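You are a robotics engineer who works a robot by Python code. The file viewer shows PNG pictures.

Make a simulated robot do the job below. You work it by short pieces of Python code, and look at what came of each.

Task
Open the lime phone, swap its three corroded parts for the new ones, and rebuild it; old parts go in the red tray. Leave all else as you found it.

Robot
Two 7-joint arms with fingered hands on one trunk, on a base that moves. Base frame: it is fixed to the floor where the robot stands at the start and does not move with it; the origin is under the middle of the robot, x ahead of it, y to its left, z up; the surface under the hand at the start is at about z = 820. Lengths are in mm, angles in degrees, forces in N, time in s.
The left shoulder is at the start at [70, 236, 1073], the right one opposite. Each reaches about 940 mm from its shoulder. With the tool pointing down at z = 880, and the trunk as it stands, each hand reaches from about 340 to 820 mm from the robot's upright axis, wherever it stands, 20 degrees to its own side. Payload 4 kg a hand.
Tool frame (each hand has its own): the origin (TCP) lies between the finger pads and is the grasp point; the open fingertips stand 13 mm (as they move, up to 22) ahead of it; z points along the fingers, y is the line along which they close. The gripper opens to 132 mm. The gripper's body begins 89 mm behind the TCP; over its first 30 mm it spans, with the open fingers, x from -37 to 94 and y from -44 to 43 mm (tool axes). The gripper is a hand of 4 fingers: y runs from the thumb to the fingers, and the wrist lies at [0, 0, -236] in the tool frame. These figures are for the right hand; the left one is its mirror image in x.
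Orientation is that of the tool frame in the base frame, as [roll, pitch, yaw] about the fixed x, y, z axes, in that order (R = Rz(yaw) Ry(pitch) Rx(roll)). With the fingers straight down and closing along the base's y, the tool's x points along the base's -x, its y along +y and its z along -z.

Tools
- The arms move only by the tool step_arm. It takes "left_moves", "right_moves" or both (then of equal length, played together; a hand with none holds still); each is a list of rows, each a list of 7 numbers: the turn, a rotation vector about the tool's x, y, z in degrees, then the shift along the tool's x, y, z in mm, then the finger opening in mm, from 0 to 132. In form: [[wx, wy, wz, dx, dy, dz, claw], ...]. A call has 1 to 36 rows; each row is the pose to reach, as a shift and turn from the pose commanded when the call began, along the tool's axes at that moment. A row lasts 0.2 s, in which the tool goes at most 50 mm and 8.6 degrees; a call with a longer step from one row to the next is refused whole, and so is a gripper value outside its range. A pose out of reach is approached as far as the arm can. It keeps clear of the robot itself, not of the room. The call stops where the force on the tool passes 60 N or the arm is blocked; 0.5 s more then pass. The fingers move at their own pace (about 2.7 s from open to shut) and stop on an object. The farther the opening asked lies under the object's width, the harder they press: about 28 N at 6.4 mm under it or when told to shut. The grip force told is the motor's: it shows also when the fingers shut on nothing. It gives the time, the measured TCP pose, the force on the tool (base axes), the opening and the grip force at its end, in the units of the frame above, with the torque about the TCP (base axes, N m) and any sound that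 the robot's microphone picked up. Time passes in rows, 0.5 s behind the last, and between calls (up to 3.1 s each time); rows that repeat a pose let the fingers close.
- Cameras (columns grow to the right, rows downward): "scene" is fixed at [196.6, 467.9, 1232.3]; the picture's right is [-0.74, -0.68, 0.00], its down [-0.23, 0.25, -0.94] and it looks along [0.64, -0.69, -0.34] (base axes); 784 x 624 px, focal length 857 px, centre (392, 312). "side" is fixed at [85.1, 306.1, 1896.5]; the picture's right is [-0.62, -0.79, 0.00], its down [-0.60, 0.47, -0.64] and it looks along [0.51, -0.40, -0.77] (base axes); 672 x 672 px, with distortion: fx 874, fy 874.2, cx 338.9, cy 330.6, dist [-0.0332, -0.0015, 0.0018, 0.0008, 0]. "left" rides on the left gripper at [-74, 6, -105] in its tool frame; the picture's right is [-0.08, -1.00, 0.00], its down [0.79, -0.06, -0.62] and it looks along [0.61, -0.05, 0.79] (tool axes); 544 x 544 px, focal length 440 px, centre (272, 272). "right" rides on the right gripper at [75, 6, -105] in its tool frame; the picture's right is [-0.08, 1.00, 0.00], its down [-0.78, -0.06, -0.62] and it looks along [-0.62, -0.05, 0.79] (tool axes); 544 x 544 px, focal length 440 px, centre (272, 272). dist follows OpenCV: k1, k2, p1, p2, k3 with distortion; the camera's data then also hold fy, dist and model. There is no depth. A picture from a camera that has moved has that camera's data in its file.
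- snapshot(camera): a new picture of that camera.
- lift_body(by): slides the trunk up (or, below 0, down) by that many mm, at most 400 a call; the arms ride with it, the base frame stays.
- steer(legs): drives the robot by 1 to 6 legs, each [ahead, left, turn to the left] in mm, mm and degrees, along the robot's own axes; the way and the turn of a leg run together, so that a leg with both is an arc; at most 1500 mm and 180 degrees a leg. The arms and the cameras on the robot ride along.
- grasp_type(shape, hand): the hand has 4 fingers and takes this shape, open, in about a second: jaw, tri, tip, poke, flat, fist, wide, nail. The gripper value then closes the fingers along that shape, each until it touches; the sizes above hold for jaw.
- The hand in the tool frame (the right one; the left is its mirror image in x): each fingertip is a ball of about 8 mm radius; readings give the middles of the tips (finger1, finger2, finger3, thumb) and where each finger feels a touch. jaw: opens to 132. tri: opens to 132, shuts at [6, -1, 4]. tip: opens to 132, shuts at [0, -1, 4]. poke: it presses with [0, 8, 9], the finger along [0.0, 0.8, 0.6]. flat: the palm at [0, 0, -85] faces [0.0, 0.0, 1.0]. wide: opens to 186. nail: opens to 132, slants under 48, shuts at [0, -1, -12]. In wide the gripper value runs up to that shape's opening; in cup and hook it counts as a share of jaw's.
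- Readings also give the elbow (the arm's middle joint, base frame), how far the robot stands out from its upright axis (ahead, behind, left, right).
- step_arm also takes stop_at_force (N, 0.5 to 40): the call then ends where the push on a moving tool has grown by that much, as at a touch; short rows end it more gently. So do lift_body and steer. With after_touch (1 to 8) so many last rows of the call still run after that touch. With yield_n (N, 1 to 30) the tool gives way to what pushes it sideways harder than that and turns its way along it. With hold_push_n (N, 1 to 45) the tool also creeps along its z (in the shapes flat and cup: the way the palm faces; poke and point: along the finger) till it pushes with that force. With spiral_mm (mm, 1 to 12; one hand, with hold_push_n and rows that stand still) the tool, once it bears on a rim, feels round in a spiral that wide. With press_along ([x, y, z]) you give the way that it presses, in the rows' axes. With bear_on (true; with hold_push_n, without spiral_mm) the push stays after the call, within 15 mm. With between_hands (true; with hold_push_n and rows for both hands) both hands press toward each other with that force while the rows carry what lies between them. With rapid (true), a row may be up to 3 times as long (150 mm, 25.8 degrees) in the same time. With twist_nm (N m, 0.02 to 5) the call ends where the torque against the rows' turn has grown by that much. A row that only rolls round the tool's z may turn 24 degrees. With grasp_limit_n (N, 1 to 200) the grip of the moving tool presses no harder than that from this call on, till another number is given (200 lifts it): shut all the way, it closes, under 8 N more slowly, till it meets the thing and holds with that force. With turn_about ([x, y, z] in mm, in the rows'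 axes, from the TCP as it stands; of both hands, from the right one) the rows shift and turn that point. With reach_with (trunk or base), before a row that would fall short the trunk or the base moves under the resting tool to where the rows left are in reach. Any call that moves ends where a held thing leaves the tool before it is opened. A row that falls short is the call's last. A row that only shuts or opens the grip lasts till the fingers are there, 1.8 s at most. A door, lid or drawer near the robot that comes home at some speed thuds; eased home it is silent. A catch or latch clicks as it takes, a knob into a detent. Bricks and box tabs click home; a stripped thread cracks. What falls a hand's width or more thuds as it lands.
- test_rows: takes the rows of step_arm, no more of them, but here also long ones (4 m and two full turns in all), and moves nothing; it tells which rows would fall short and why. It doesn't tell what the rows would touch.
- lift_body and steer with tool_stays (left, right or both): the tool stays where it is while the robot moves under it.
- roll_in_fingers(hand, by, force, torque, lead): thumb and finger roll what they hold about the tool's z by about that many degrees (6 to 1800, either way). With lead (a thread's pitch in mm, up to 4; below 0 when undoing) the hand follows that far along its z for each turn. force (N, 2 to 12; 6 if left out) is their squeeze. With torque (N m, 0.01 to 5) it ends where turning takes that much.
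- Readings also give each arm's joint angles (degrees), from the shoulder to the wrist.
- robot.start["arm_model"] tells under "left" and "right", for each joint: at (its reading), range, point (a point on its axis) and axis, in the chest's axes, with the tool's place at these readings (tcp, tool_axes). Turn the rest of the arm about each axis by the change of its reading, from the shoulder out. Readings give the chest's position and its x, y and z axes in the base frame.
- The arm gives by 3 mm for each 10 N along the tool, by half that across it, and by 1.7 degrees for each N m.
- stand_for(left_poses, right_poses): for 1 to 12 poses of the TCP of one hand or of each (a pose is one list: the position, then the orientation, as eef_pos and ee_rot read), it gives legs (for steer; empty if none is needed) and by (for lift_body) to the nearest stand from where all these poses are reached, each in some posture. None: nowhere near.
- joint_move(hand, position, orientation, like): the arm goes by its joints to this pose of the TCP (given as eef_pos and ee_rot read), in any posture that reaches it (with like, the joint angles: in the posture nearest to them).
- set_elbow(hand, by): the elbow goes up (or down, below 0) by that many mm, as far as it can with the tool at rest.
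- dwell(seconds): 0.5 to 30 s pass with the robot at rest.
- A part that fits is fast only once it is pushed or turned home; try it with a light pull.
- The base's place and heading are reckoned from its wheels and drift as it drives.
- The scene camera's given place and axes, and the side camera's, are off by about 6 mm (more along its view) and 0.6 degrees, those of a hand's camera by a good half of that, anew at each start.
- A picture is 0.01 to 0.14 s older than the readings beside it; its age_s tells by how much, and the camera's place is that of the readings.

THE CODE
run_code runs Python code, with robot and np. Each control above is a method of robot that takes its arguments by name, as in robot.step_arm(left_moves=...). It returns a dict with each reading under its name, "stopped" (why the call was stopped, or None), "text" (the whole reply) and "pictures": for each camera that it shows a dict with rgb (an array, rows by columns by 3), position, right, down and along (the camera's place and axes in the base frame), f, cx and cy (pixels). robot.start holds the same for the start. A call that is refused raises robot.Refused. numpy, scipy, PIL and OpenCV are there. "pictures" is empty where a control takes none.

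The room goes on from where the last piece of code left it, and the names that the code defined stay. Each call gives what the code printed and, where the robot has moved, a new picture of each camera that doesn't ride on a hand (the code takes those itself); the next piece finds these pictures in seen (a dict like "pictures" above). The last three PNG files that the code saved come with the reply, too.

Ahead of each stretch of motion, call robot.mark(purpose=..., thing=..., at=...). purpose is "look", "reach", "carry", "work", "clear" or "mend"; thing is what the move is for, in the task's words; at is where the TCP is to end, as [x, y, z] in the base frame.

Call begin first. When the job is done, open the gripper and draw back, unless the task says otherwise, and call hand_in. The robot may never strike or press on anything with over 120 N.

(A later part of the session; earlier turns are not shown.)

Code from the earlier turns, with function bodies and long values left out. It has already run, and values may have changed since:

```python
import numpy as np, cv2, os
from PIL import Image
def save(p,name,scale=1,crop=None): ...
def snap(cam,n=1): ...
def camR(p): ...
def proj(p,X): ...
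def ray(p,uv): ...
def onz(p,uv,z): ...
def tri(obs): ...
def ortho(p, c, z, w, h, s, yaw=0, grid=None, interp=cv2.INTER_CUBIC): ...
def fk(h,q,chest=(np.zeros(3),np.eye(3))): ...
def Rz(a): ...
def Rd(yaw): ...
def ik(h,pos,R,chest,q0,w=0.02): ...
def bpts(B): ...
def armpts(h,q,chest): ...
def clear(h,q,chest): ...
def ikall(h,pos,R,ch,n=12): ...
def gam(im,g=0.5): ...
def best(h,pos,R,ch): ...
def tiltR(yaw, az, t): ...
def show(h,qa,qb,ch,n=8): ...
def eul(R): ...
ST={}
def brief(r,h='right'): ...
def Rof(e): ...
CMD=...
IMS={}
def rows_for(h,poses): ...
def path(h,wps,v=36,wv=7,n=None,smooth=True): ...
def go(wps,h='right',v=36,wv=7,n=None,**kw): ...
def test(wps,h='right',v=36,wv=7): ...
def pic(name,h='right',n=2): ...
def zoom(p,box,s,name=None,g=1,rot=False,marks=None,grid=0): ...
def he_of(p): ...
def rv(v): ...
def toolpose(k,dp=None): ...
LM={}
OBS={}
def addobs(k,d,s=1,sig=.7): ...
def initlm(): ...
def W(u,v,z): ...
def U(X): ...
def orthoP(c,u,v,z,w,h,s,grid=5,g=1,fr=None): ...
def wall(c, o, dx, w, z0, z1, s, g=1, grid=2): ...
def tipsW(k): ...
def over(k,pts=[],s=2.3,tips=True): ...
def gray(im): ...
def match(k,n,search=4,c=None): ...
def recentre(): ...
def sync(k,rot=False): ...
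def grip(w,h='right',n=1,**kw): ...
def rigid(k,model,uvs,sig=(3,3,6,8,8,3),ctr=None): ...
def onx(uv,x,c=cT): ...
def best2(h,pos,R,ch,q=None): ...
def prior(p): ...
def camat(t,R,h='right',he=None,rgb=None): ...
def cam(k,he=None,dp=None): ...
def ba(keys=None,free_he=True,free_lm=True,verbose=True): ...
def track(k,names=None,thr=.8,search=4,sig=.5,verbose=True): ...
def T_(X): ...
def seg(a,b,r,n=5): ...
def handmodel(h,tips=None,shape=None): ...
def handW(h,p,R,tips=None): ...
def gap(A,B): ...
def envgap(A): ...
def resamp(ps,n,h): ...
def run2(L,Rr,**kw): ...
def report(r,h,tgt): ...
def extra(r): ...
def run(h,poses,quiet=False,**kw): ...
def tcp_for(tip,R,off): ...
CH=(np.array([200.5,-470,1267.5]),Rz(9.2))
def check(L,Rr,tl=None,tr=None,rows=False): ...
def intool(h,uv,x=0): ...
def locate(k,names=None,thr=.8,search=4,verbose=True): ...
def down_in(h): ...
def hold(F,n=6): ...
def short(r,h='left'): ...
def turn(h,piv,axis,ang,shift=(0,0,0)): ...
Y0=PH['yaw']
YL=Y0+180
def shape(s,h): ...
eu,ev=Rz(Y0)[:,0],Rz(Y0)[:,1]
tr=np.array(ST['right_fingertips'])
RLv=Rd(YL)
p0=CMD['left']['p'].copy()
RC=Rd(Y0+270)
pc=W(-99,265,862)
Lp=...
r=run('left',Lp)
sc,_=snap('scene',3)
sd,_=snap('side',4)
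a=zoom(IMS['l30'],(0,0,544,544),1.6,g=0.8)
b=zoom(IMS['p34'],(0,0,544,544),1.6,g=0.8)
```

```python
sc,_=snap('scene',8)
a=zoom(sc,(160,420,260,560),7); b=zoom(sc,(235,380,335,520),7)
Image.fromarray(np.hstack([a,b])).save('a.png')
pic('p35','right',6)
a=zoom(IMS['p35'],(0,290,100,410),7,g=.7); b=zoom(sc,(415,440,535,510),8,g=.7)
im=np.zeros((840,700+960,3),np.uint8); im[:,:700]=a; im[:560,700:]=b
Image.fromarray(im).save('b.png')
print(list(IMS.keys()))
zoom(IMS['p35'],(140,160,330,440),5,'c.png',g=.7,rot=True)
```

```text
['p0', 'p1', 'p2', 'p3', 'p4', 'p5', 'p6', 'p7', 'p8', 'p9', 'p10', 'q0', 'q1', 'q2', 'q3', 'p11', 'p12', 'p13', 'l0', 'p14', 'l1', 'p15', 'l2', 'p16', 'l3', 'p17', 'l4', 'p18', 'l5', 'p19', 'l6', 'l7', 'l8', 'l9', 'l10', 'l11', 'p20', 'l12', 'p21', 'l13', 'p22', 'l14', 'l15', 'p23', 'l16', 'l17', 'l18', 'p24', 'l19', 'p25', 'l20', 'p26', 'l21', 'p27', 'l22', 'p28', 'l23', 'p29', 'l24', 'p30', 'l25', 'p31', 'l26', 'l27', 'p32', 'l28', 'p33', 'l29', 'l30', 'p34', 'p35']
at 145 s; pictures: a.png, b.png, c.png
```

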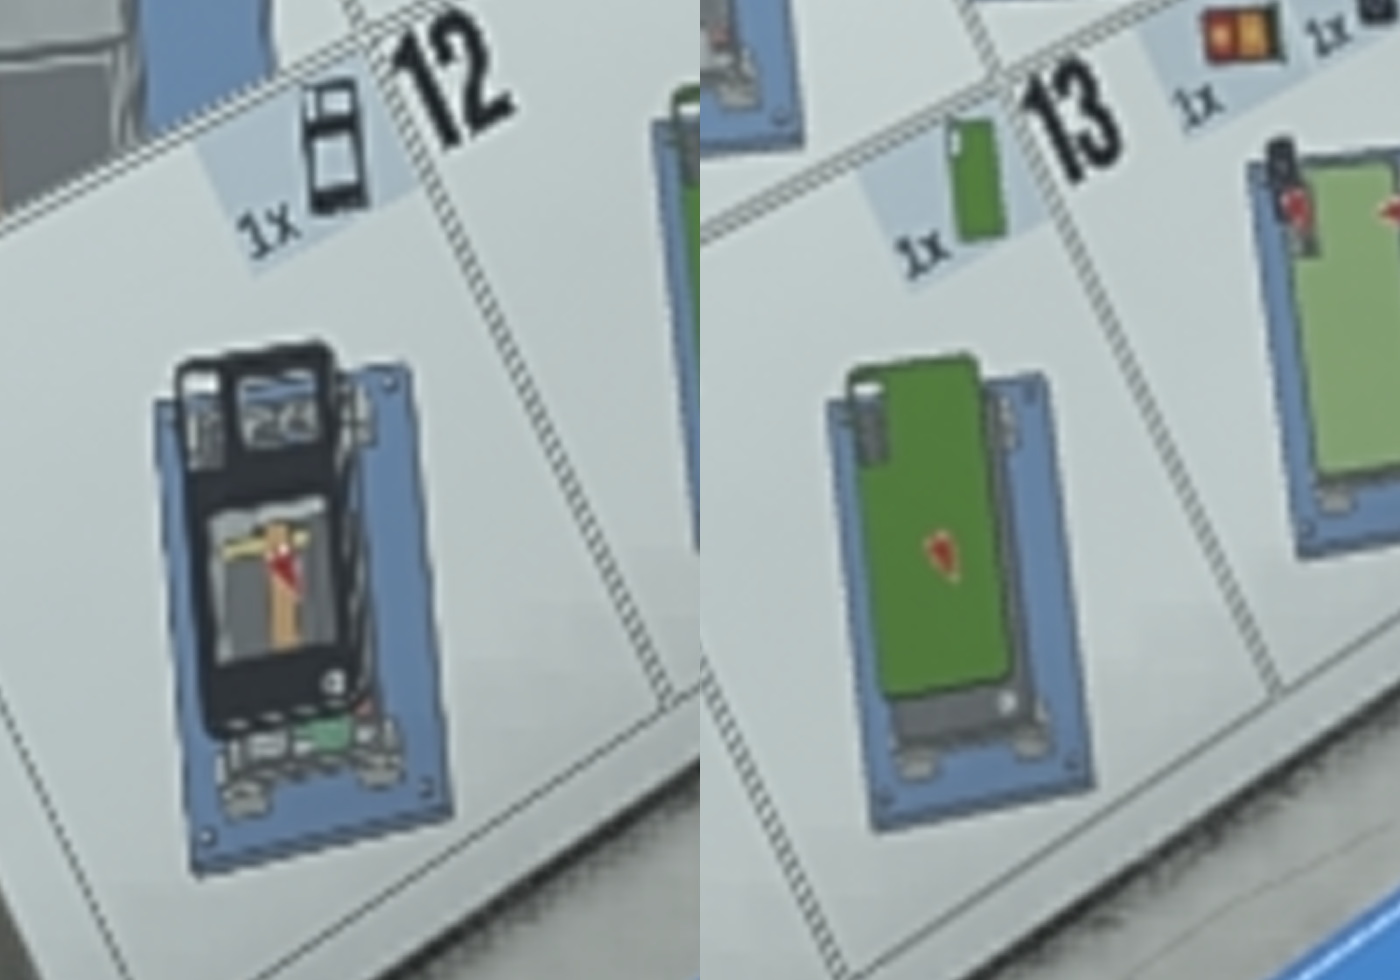

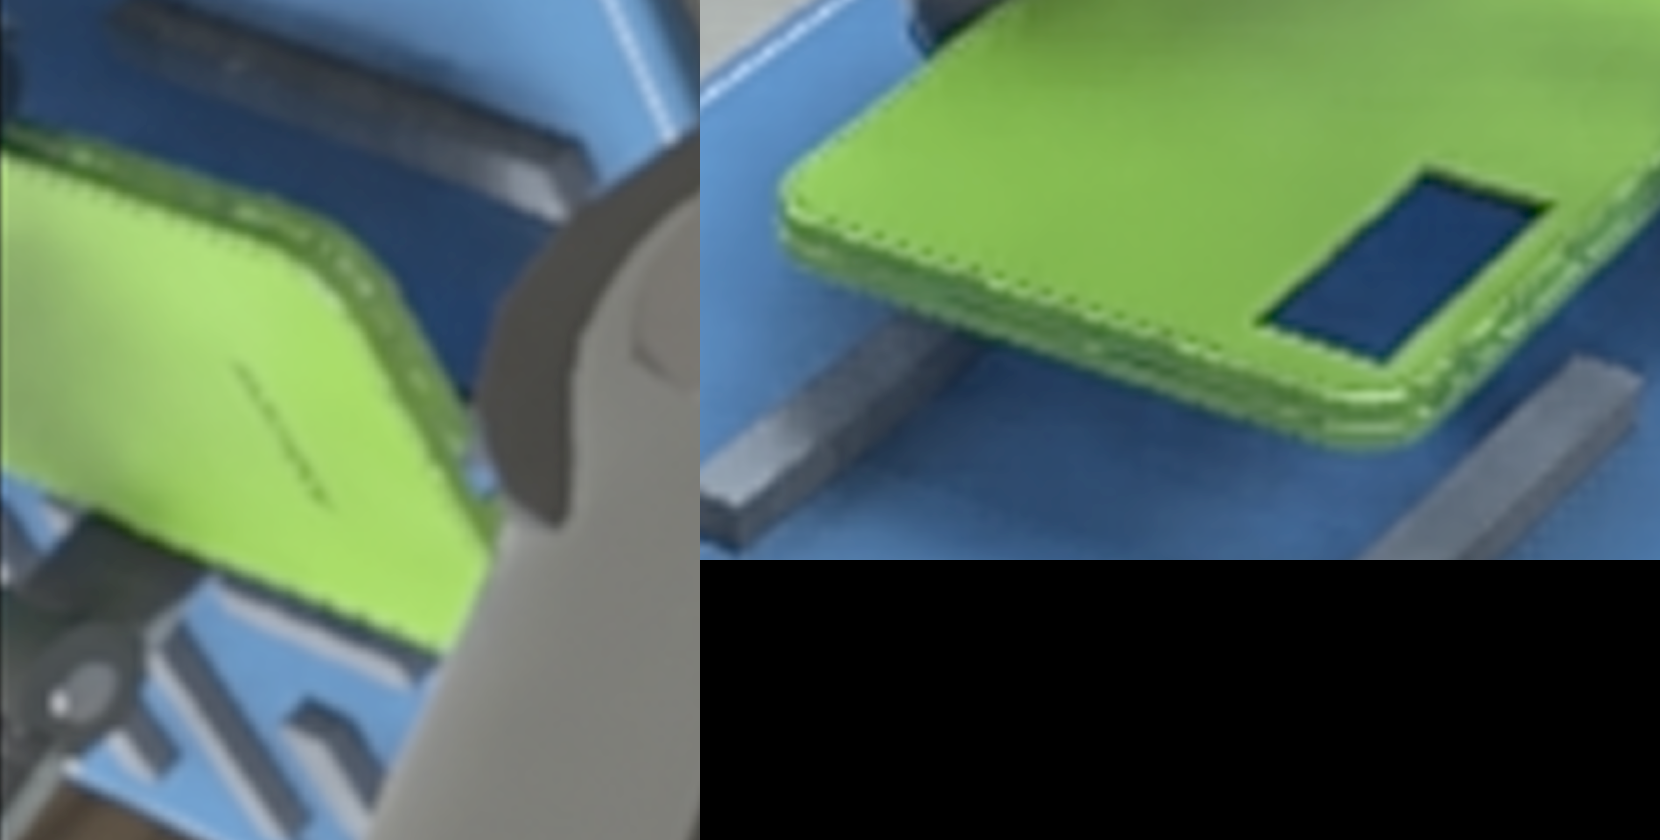

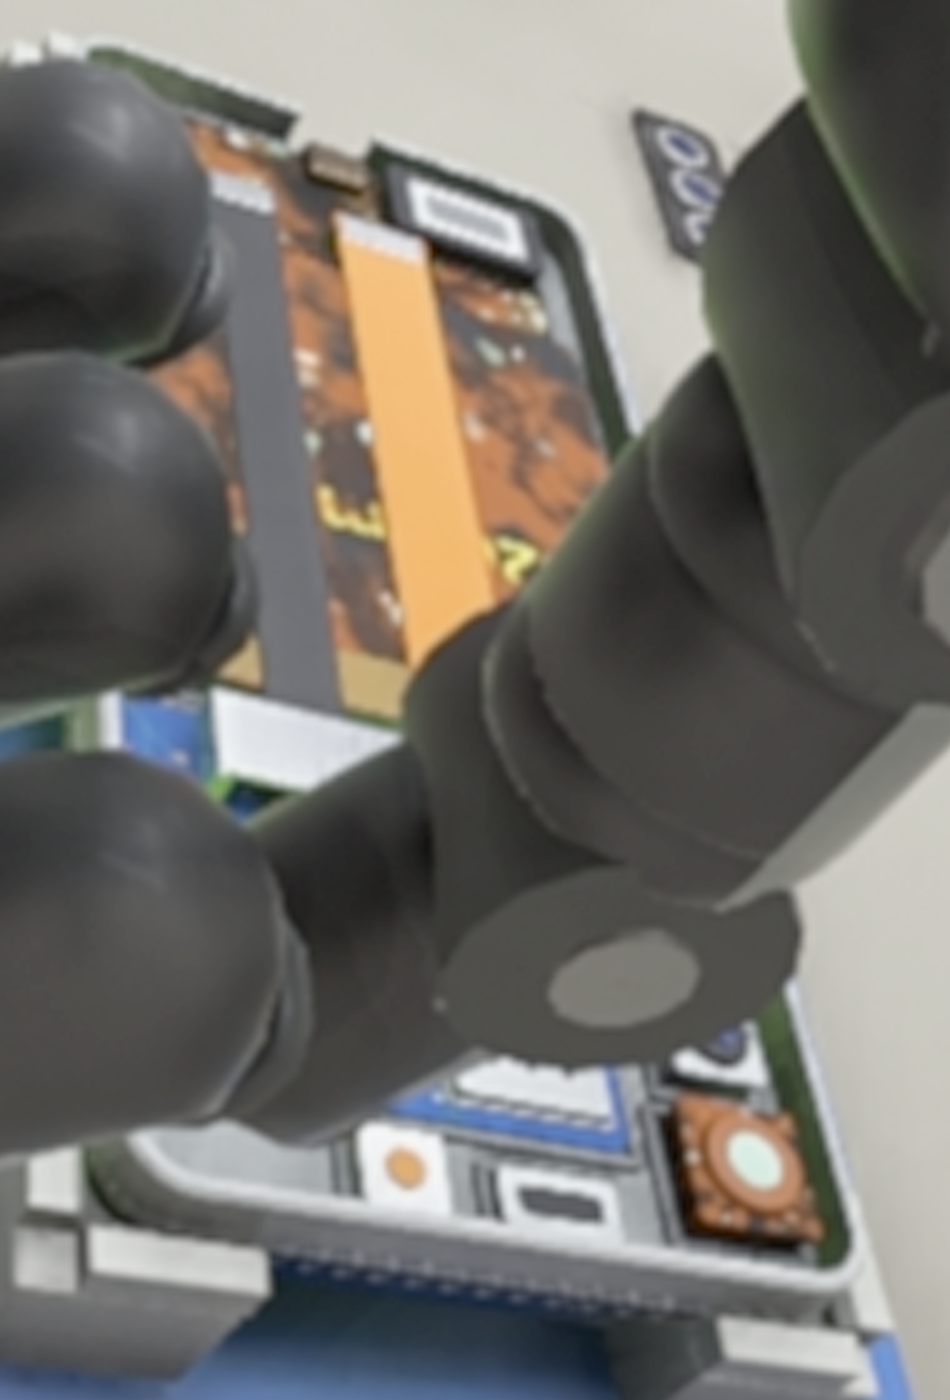

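```python
c=cam('l30')
Image.fromarray(orthoP(c,-120,400,830,420,260,3.4,grid=20)).save('a.png')
for z in (828,830,832):
    print(z,[U(onz(c,np.array(uv)/1.6,z)).round(1) for uv in [(314,782),(333,782),(477,790),(496,791),(314,672),(334,672),(505,683),(527,684),(526,624),(553,625)]])
```

```text
828 [array([-61.6, 488.8, 828. ]), array([-69.5, 488. , 828. ]), array([-130.1,  489.5,  828. ]), array([-138.2,  489.6,  828. ]), array([-64. , 408.8, 828. ]), array([-70.9, 408.2, 828. ]), array([-131. ,  409.6,  828. ]), array([-138.8,  409.6,  828. ]), array([-133.1,  375.8,  828. ]), array([-141.9,  375.6,  828. ])]
830 [array([-62. , 484.5, 830. ]), array([-69.8, 483.8, 830. ]), array([-129.6,  485.2,  830. ]), array([-137.5,  485.4,  830. ]), array([-64.3, 405.7, 830. ]), array([-71.2, 405.1, 830. ]), array([-130.4,  406.5,  830. ]), array([-138.1,  406.5,  830. ]), array([-132.5,  373.2,  830. ]), array([-141.1,  372.9,  830. ])]
832 [array([-62.4, 480.3, 832. ]), array([-70.1, 479.6, 832. ]), array([-129.,  481.,  832.]), array([-136.9,  481.1,  832. ]), array([-64.7, 402.6, 832. ]), array([-71.5, 402. , 832. ]), array([-129.8,  403.4,  832. ]), array([-137.4,  403.3,  832. ]), array([-131.9,  370.5,  832. ]), array([-140.4,  370.3,  832. ])]
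at 145 s; pictures: a.png
```

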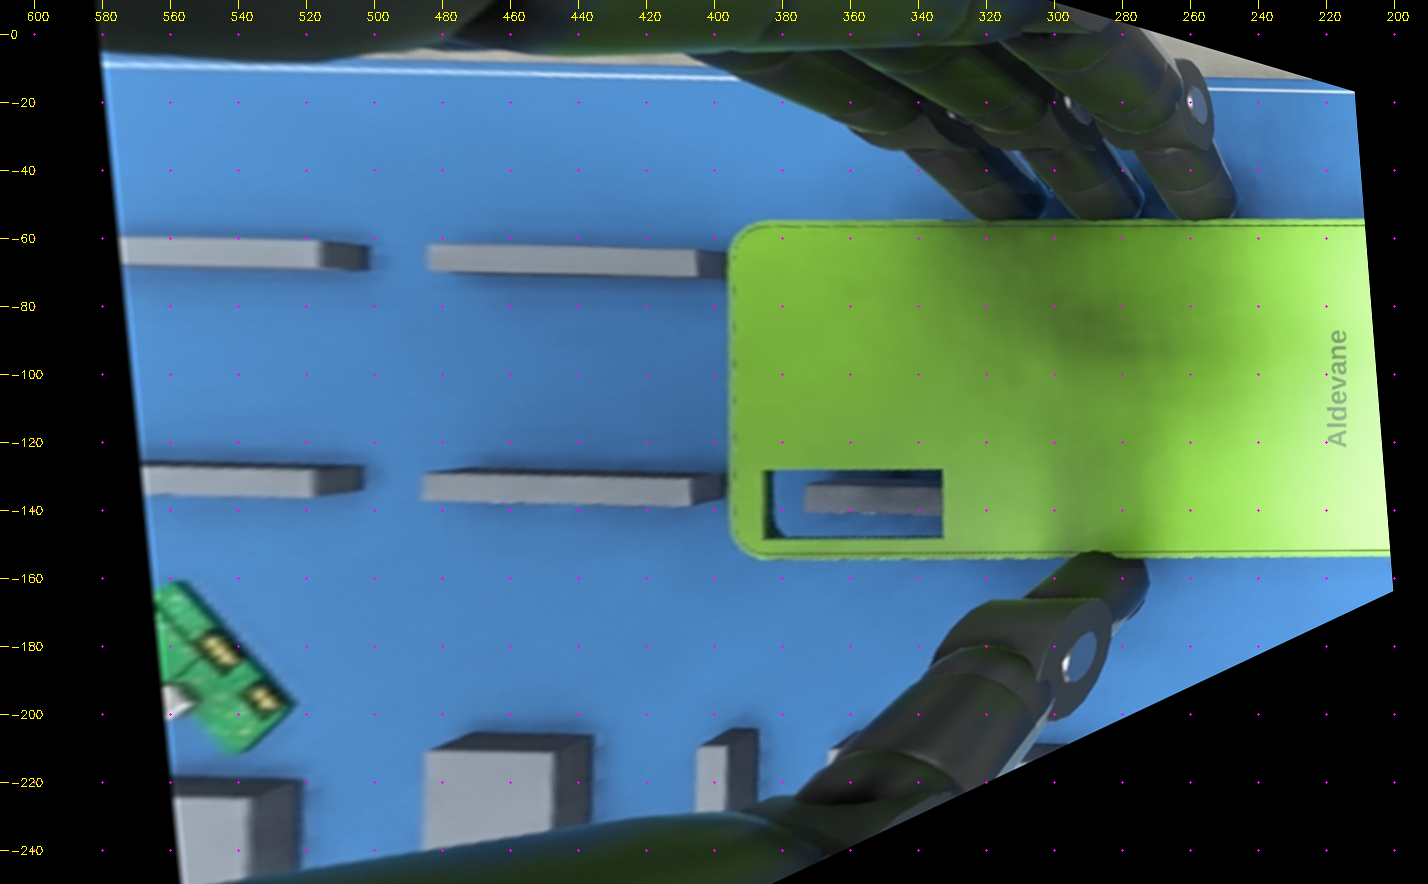

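```python
RC=Rd(Y0+268.8); pc=W(-101.5,277,846)
robot.mark(purpose='carry',thing='back cover',at=[float(x) for x in W(-101.5,277,839)])
ps=path('left',[(pc,RC,60)],n=4)+[(pc+[0,0,-k],RC,60) for k in (2,4,5.5,7,8.5,10,11.5,13)]
r=run('left',ps,stop_at_force=2); short(r)
pic('l31','left',2)
sc,_=snap('scene',3)
zoom(IMS['l31'],(0,0,544,544),1.6,'a.png',g=0.8)
zoom(sc,(370,410,600,560),6,'b.png')
```

```text
L t 147.3 U [-97.4 276.1 844.1] err [ 4.2 -0.2 11.1] [-0.   0.   0.2] F [0.4, -1.0, 1.0] M [0.01, 0.01, 0.0] w 73.4 g 5.9 q [92, 51, -114, 111, -68, -6, 146] clr 125
   >> left_touch: [[-23.3, 36.4, 4.4], [-0.1, 37.0, 5.0], [23.9, 36.9, 4.6], [0.5, -40.9, 4.6]]
   >> stopped in row 8 (left hand): the force on the tool changed by as much as was asked; the commanded pose now lies on the row's line, as far along as the tool got
U [-97.4 276.1 844.1] F [0.4, -1.0, 1.0] w 73.4 g 5.9 oF -0.3 ['left_touch: [[-23.3, 36.4, 4.4], [-0.1, 37.0, 5.0], [23.9, 36.9, 4.6], [0.5, -40.9, 4.6]]', "stopped in row 8 (left hand): the force on the tool changed by as much as was asked; the commanded pose now lies on the row's line, as far along as the tool got"]
at 147 s; pictures: scene, side, a.png, b.png
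```

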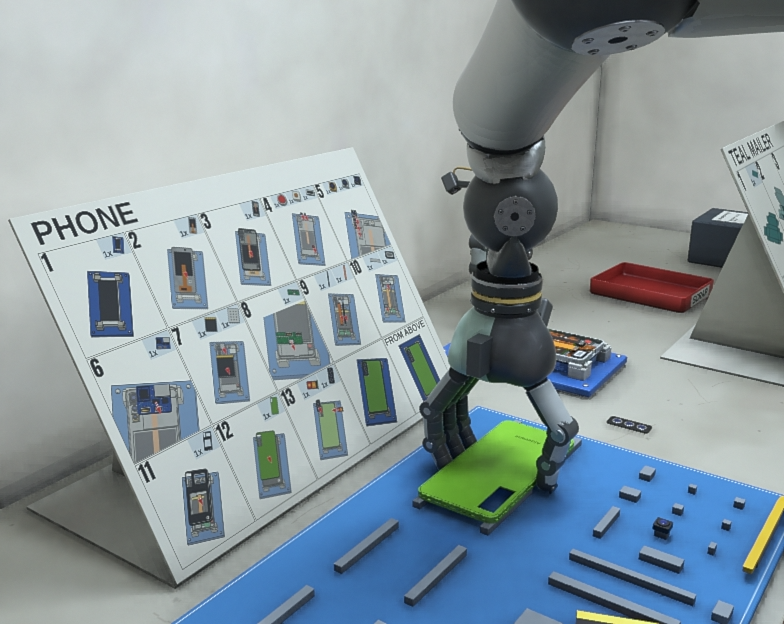

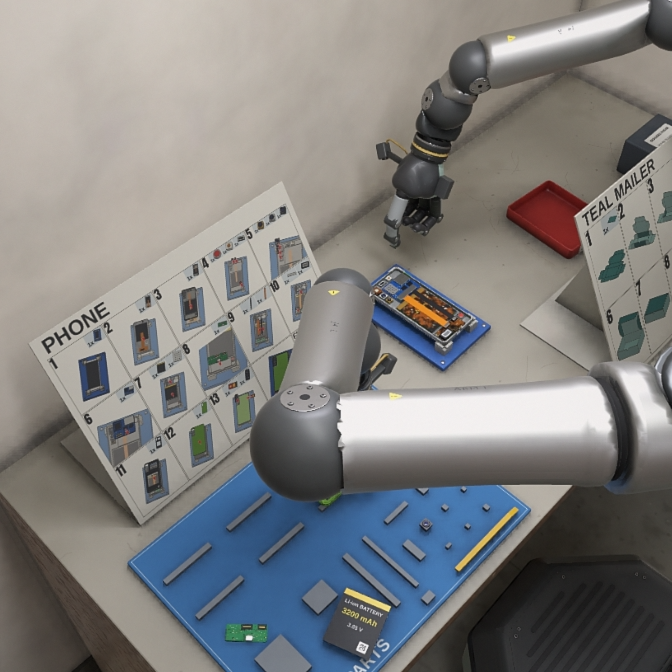

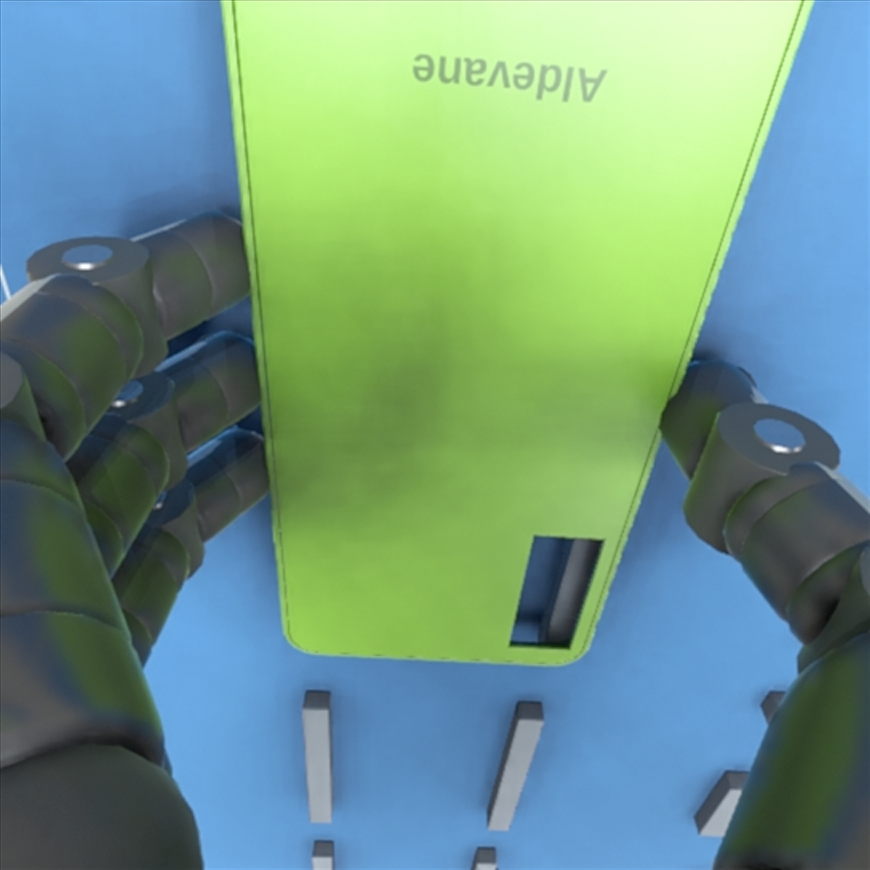

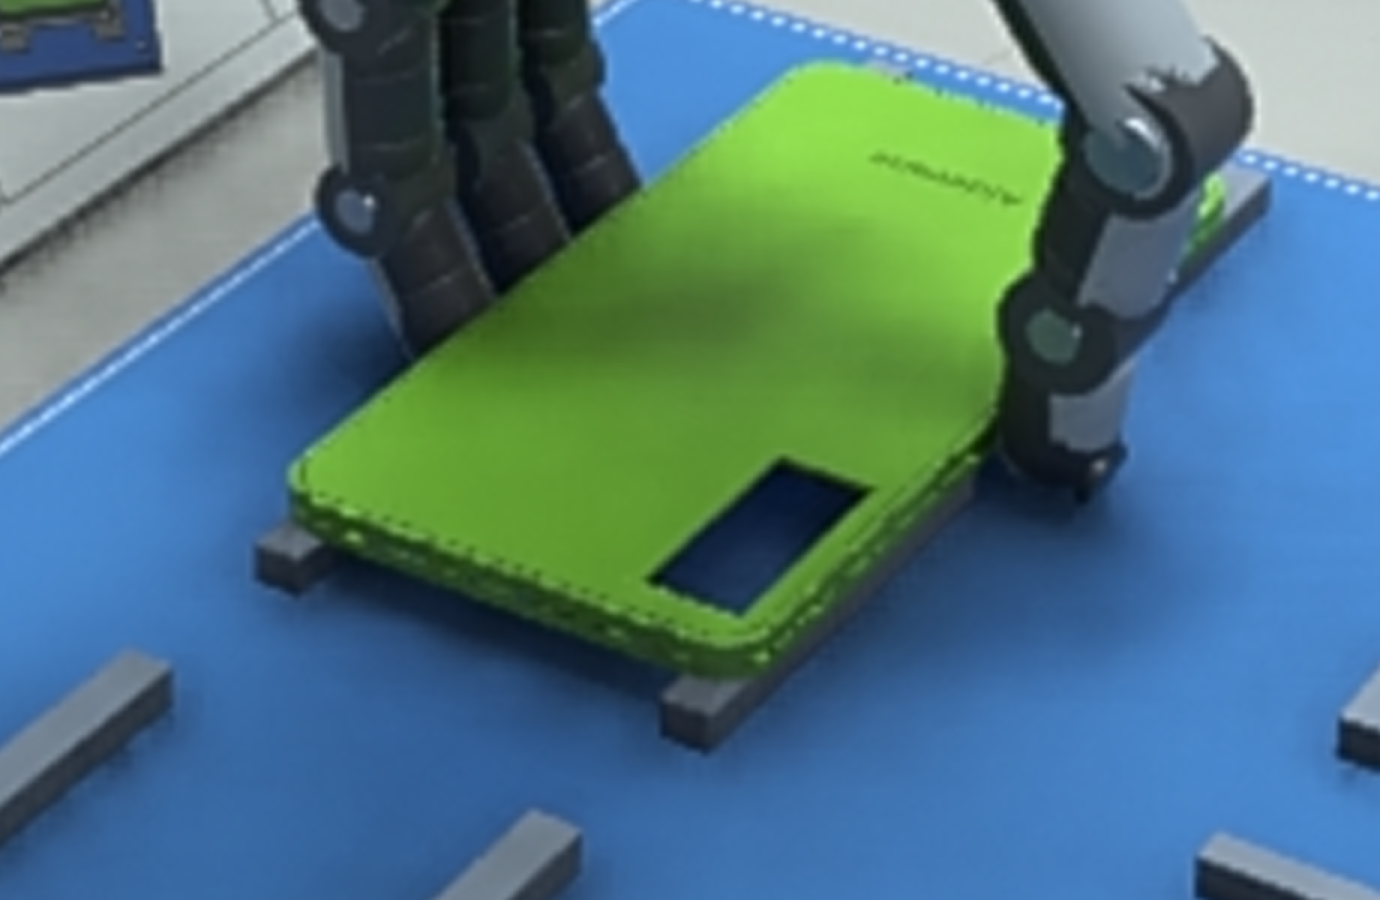

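```python
COVER=dict(p=CMD['left']['p'].copy(),R=RC.copy(),k='l31')
p0=CMD['left']['p'].copy()
robot.mark(purpose='clear',thing='back cover',at=[float(x) for x in p0+[0,0,45]])
r=run('left',[(p0,RC,96),(p0+[0,0,6],RC,96),(p0+[0,0,22],RC,96),(p0+[0,0,45],RC,96)])
pic('l32','left',2)
r=shape('nail','left')
pv=W(-12,0,905)
robot.mark(purpose='reach',thing='metal bracket',at=[float(x) for x in pv])
Lp=path('left',[(W(-85,160,915),Rd(YL+48),90),(W(-25,25,912),Rd(YL+5),50),(pv,RLv,44)],v=40,wv=7.5)
if check(Lp,[],rows=True):
    r=run('left',Lp)
pic('l33','left',6); locate('l33')
zoom(IMS['l33'],(0,0,544,544),2.3,'a.png',g=0.8,rot=True)
Image.fromarray(orthoP(cam('l33'),0,0,854,100,180,7,grid=10,g=.8)).save('b.png')
```

```text
L t 149.8 U [-99.9 277.1 889.6] err [-2.7  0.6  0.5] [-0.   0.   0.2] F [0.6, 0.2, 1.0] M [-0.02, 0.01, 0.03] w 92.6 g 0.1 q [96, 53, -111, 115, -74, -3, 149] clr 150
rows 14 hand gap min 34 end 34 env L 45 R 147
['every row is in reach']
L t 154.7 U [-15.1   2.4 904. ] err [-3.4  1.9 -1. ] [-0.1 -0.   0.2] F [0.0, 0.1, -0.8] M [-0.03, 0.0, -0.01] w 43.3 g 0.1 q [101, 5, -115, 84, -66, 12, 79] clr 132
l33 S3(2.1,0.3)0.80 S4(1.8,-0.8)0.81 D3(2.4,-0.6)0.91
l33 [-0.55  0.15 -0.75 -0.01  0.09  0.04] n 3 rms px 0.63 []
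  tool U [-15.07   1.81 904.43] rot err [-0.07  0.08  0.18]
at 155 s; pictures: scene, side, a.png, b.png
```

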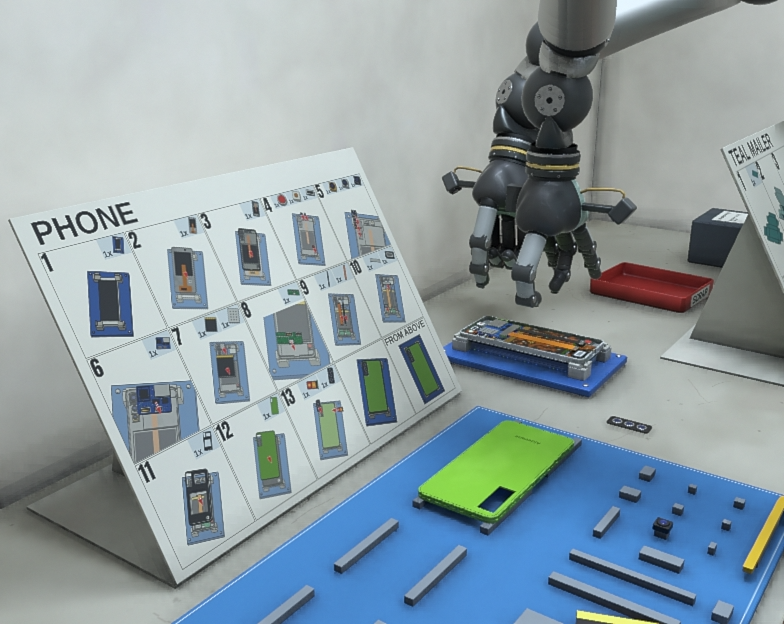

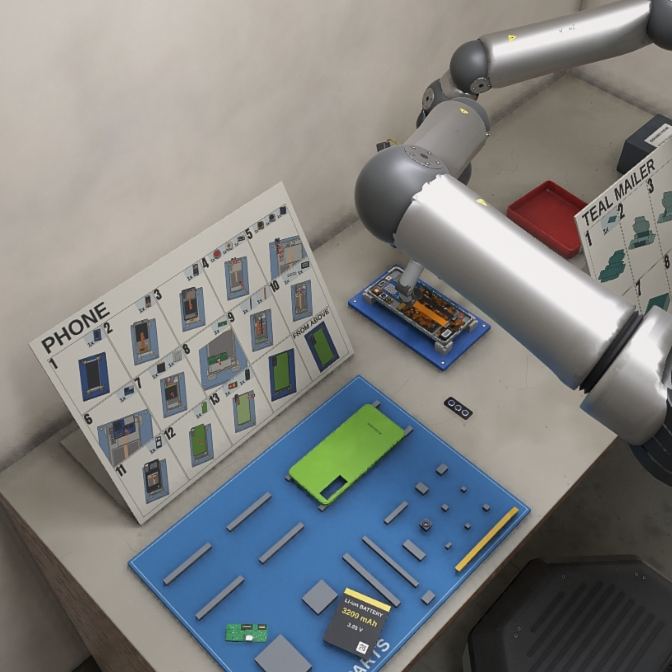

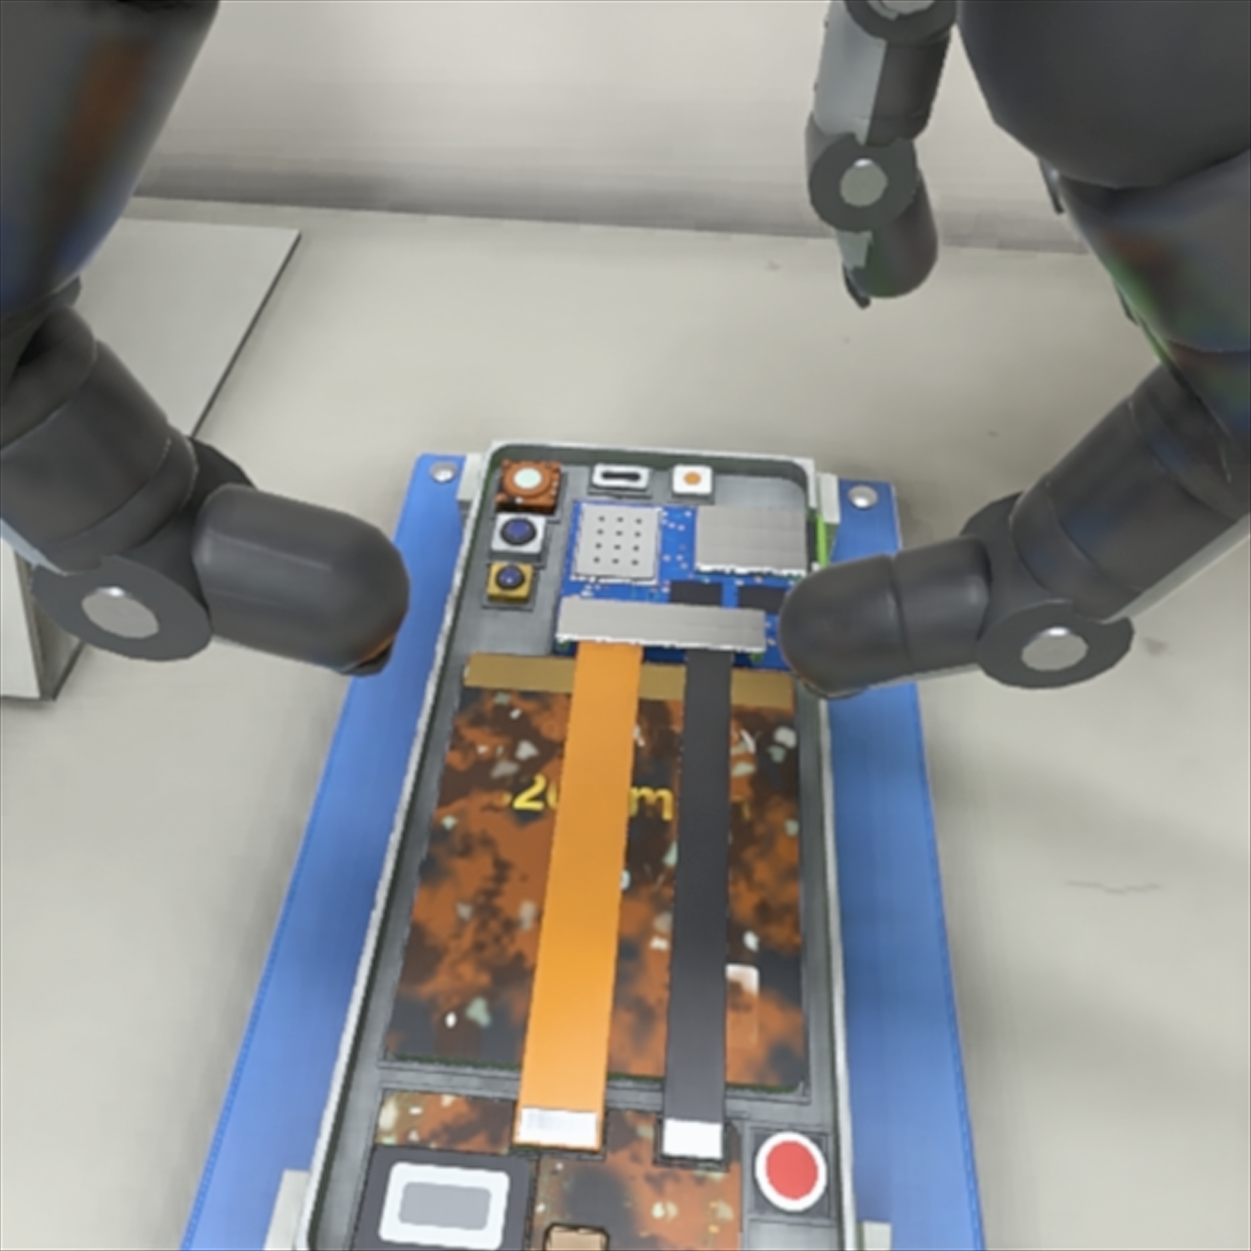

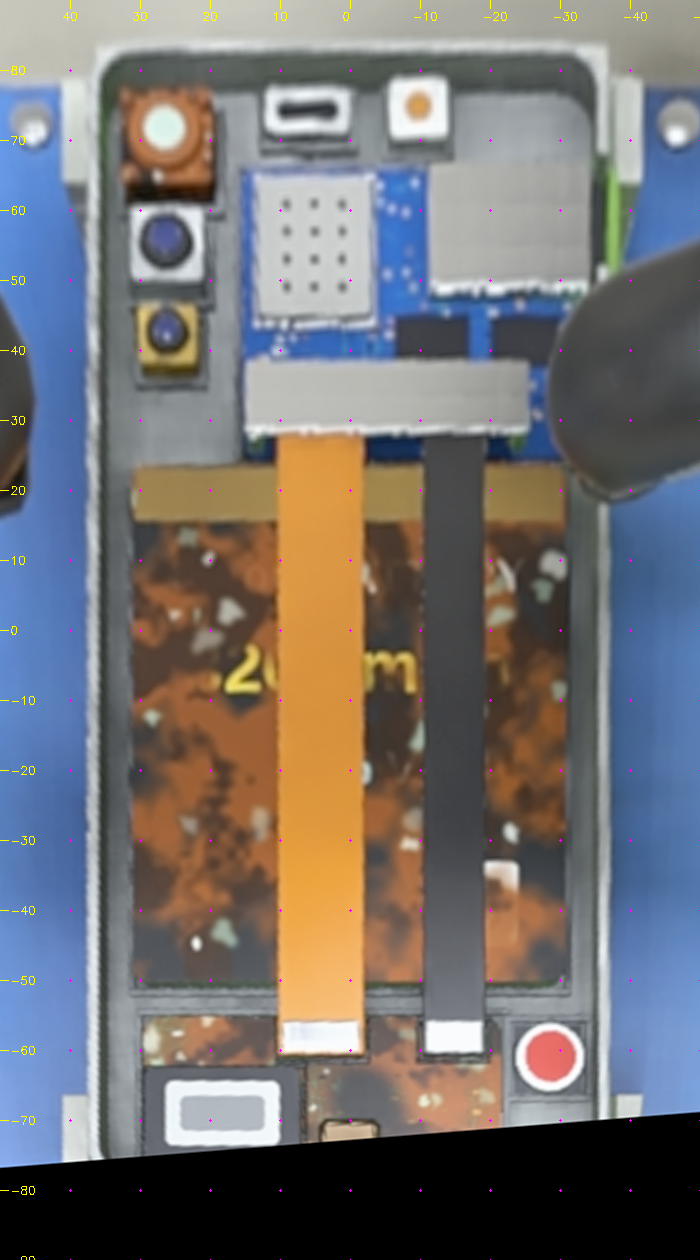

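```python
zoom(IMS['l33'],(170,245,360,365),7.5,'a.png',g=.8,grid=10)
zoom(IMS['l33'],(160,0,420,110),5.5,'b.png',g=.8,grid=10)
zoom(IMS['p35'],(140,160,330,260),7.5,'c.png',g=.8,grid=10)
```

```text
at 155 s; pictures: a.png, b.png, c.png
```

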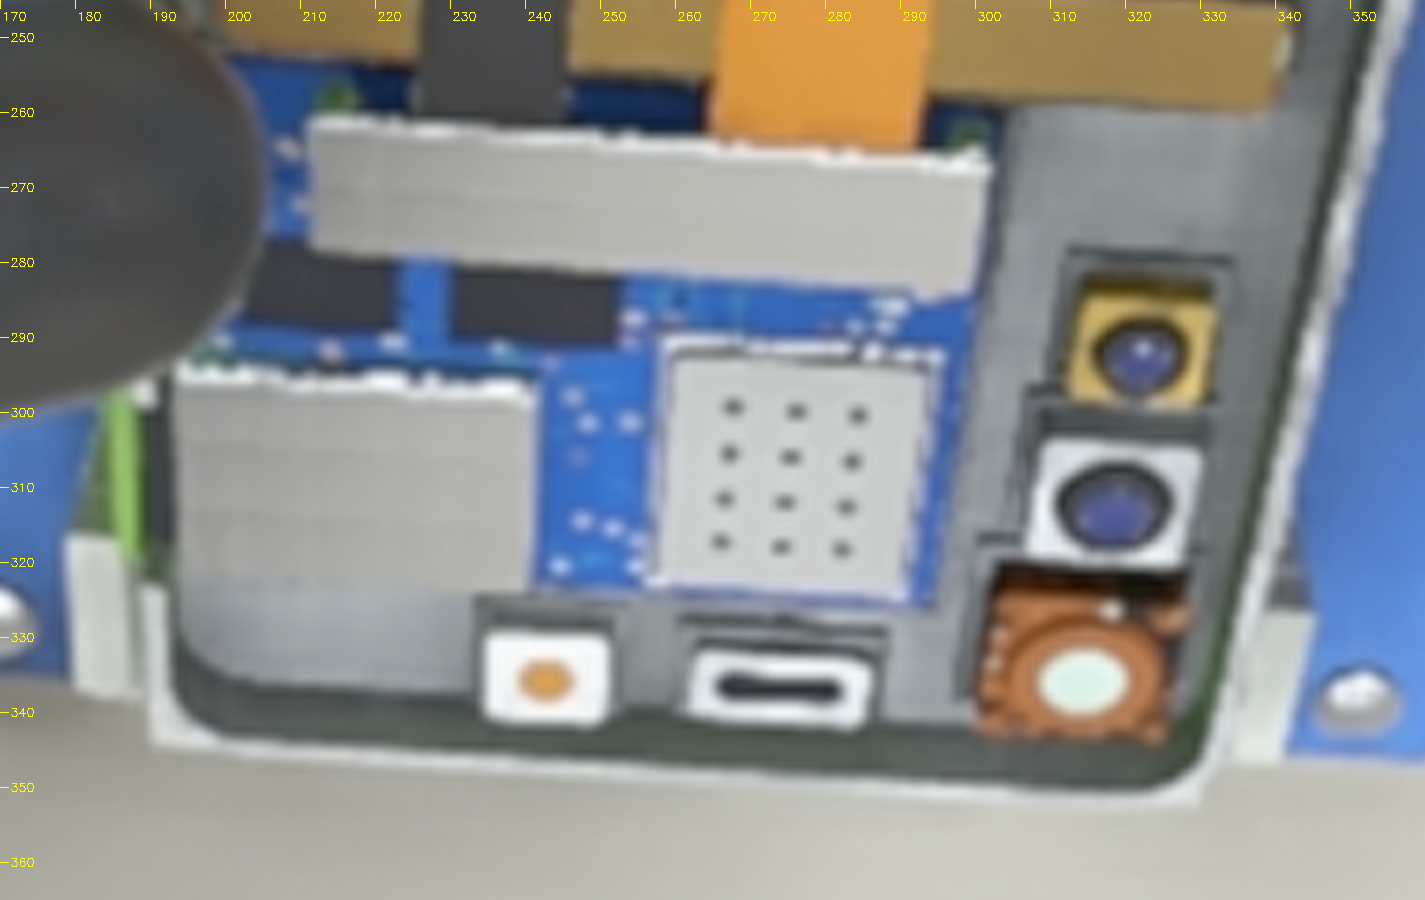

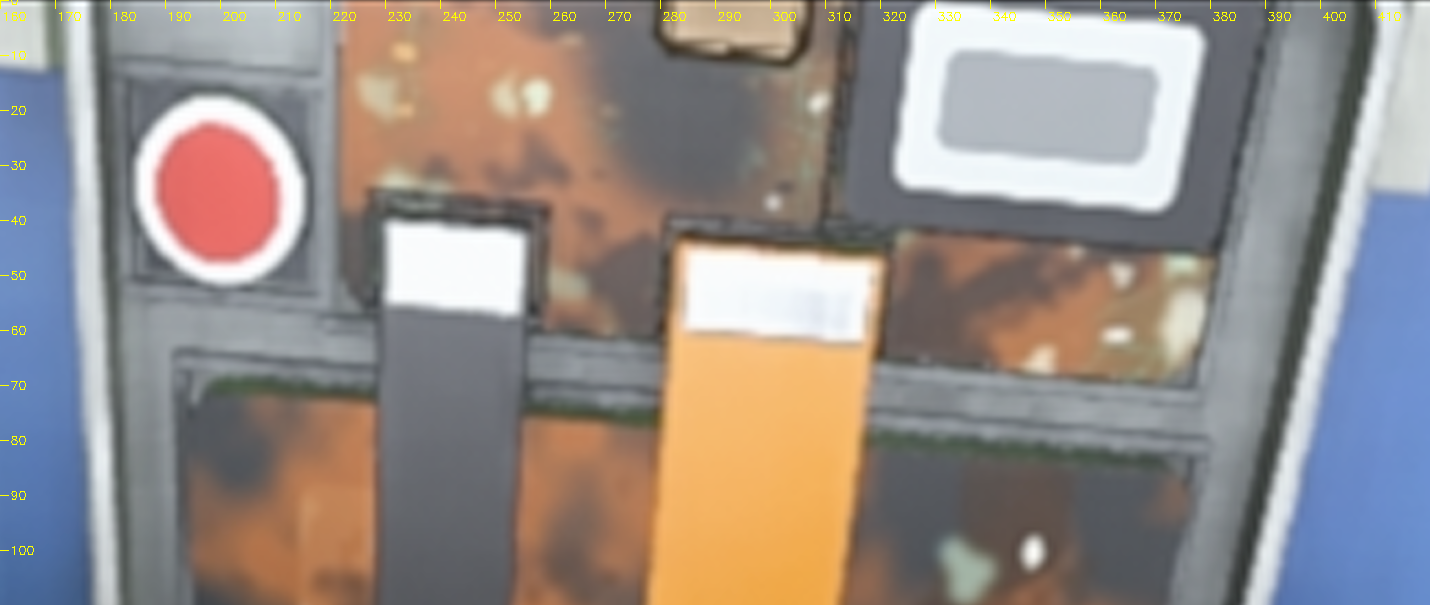

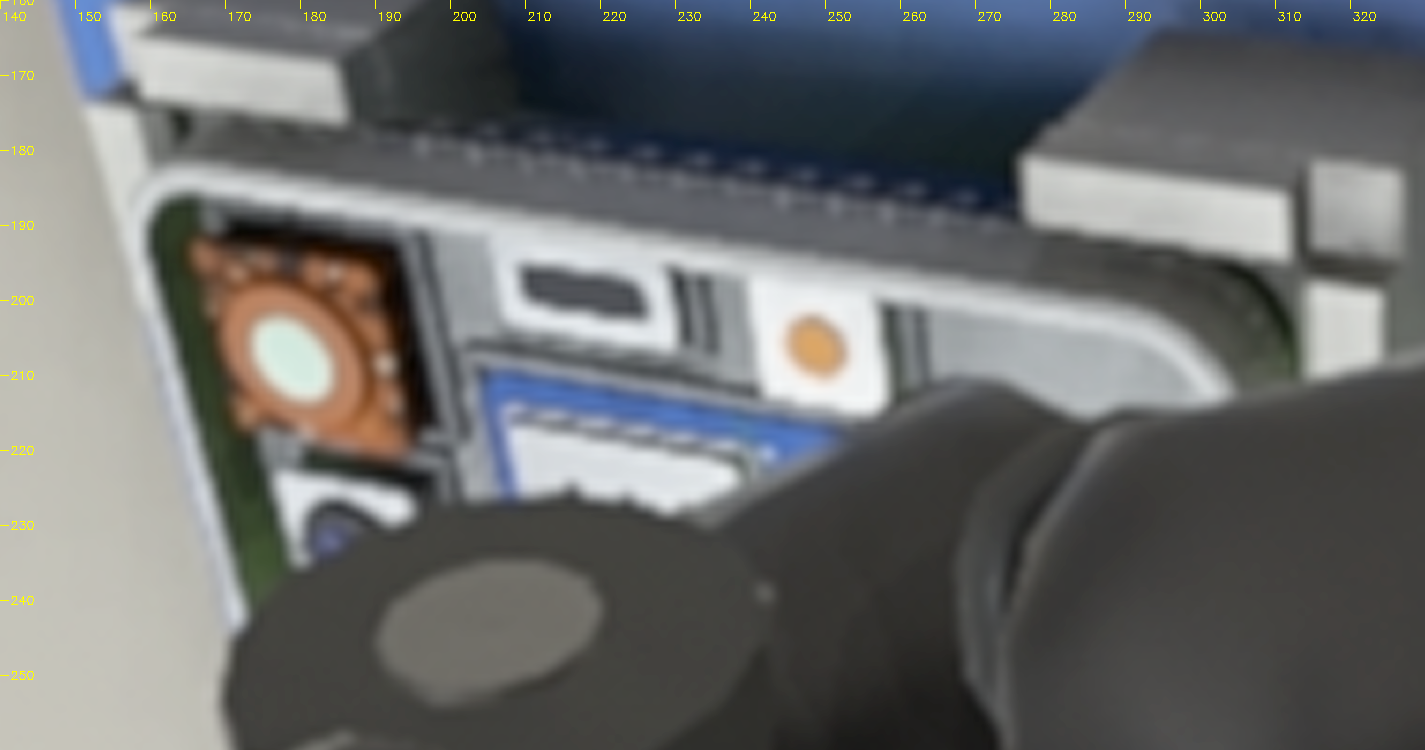

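```python
def zo(k,d,org,s,sig=.5):
    for n,uv in d.items(): OBS[(k,n)]=(np.array(org,float)+np.array(uv,float)/s,sig)
zo('l33',dict(S3=(1356,703),C1=(1082,682),FC=(546,681),EP=(779,689),C2=(1114,509),C3=(1141,356)),(170,245),7.5)
zo('p35',dict(C1=(292,358),FC=(817,347),EP=(584,293)),(140,160),7.5)
a=zoom(IMS['p35'],(135,120,165,150),14,g=.8,marks=[proj(cam('p35'),LM['S3'])]); b=zoom(IMS['p35'],(347,141,377,171),14,g=.8,marks=[proj(cam('p35'),LM['S4'])]); c=zoom(IMS['p35'],(336,410,366,440),14,g=.8,marks=[proj(cam('p35'),LM['S2'])])
Image.fromarray(np.hstack([a,b,c])).save('a.png')
tn=np.array(ST['left_fingertips']); print(tn)
for yaw in (270,90,180,0):
    print(yaw,best2('left',W(33.5,-5,851),Rd(Y0+yaw),CH,ST['left_joint angles']))
print([ (j['range']) for j in robot.start['arm_model']['left']['joints']] if 'joints' in robot.start['arm_model']['left'] else robot.start['arm_model']['left'])
```

```text
[[-23.2 102.9 -12.7]
 [  0.2  29.6 -11. ]
 [ 22.8  99.3  -8.1]
 [  0.1 -32.4 -12.9]]
270 (array([  92.44,   -1.89, -118.58,   62.97,  -65.23,   14.95,  157.08]), np.float64(0.0012422037030829633))
90 (array([  92.21,   -1.81, -118.11,   62.81,  -65.61,   14.6 ,  -23.21]), np.float64(0.001570518609367343))
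180 (array([  92.22,   -1.81, -118.14,   62.8 ,  -65.59,   14.63,   66.79]), np.float64(0.001738704803226048))
0 (array([  92.21,   -1.8 , -118.1 ,   62.83,  -65.62,   14.59, -113.21]), np.float64(0.0013530361176832004))
{'at': [128.01, 6.86, -101.64, 89.94, -83.67, 37.61, -98.72], 'range': [[-66.0, 170.0], [-23.0, 147.0], [-147.0, 147.0], [2.0, 144.0], [-84.0, 84.0], [-115.0, 115.0], [-172.0, 172.0]], 'point': [[66.7, 164.0, 0.2], [66.7, 237.2, 0.1], [148.0, 249.7, 64.1], [344.6, 248.5, 210.6], [430.0, -20.2, 206.3], [477.7, -13.0, 144.3], [477.9, -13.2, 89.3]], 'axis': [[0.0, -1.0, 0.0016], [-0.6182, 0.0012, 0.786], [-0.7804, -0.1203, -0.6136], [0.5865, 0.1991, -0.7851], [-0.7802, -0.1214, -0.6137], [-0.1515, 0.9884, -0.0029], [-0.0047, 0.0022, 1.0]], 'slides': [False, False, False, False, False, False, False], 'tcp': [478.8, -13.6, -92.0], 'tool_axes': [[-1.0, 0.0, -0.0047], [0.0, 1.0, -0.0022], [0.0047, -0.0022, -1.0]]}
at 155 s; pictures: a.png
```

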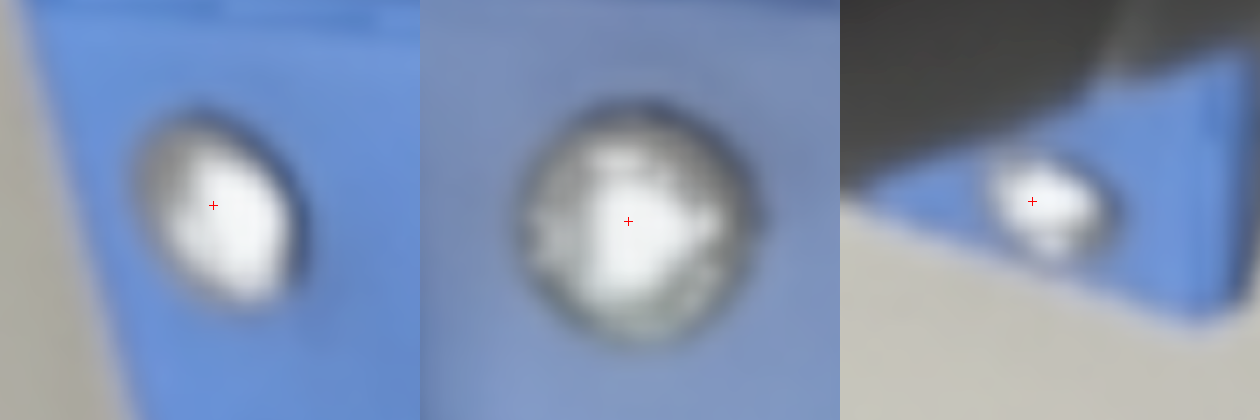

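```python
for k in ('l33','p35'):
    for n in ('C1','C2','C3'):
        if (k,n) in OBS: OBS[(k,n.lower())]=OBS.pop((k,n))
zo('p35',dict(S3=(215,212)),(135,120),14); zo('p35',dict(S4=(218,225)),(347,141),14); zo('p35',dict(S2=(208,205)),(336,410),14)
ba(['l33','p35'],False,['c1','FC','EP'])
print({n:U(LM[n]).round(1) for n in ('c1','FC','EP')})
tnail=np.array([[-23,80,3],[0,11,-12],[23,80,3],[0,-13,-12.]]); tnail2=np.array([[-23,102,-12],[0,19,-12],[23,102,-12],[0,-21,-12.]])
NT=np.array([0,4,15.])
def holder_search(lefts,pts,oris,mg=8):
    out=[]
    for (yaw,az,t) in oris:
        R=tiltR(Y0+yaw,Y0+az,t)
        for pt in pts:
            p=W(*pt)+[0,0,3.]-R@np.array([0,4,11.]); B=handW('right',p,R,tr)
            g=min(gap(handW('left',W(*lp[:3])+[0,0,dz],Rd(Y0+lp[3]),tp),B) for lp in lefts for tp in (tnail,tnail2) for dz in (0,15))
            if g>mg:
                b=best2('right',p,R,CH,ST['right_joint angles']); out.append(((yaw,az,t),pt,round(g),round(envgap(B)),round(float(b[1]),2),b[0].round(0)))
    for o in out: print(o)
oris=[(90,90,35),(90,90,25),(90,60,30),(135,45,35),(110,70,35),(180,90,25),(180,90,35),(150,90,35)]
for yl in (270,90):
    print('left yaw',yl); holder_search([(33.5,-5,851,yl)],[(-35,-8,854),(-20,-8,854),(-35,-25,854),(-20,-25,854),(58,-23,854)],oris)
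```

```text
l33 [-1.16  0.2  -0.57 -0.02  0.07  0.05] n 6 rms px 0.27 []
p35 [-0.    0.36 -0.15 -0.02  0.03 -0.08] n 6 rms px 0.15 []
{'c1': array([ 69.6,  26.3, 855.8]), 'FC': array([ 75. ,  -9.7, 853.4]), 'EP': array([ 75.4,   6.2, 852.4])}
left yaw 270
((90, 60, 30), (-35, -25, 854), 12, 39, 0.0, array([  89.,   36., -114.,  110.,  -37.,  -14.,  -23.]))
((110, 70, 35), (-35, -25, 854), 11, 55, 0.0, array([  88.,   39., -115.,  108.,  -30.,   -6.,  -47.]))
((110, 70, 35), (-20, -25, 854), 9, 70, 0.0, array([  88.,   38., -115.,  105.,  -30.,   -4.,  -48.]))
left yaw 90
at 155 s; pictures: none, as the robot has not moved
```

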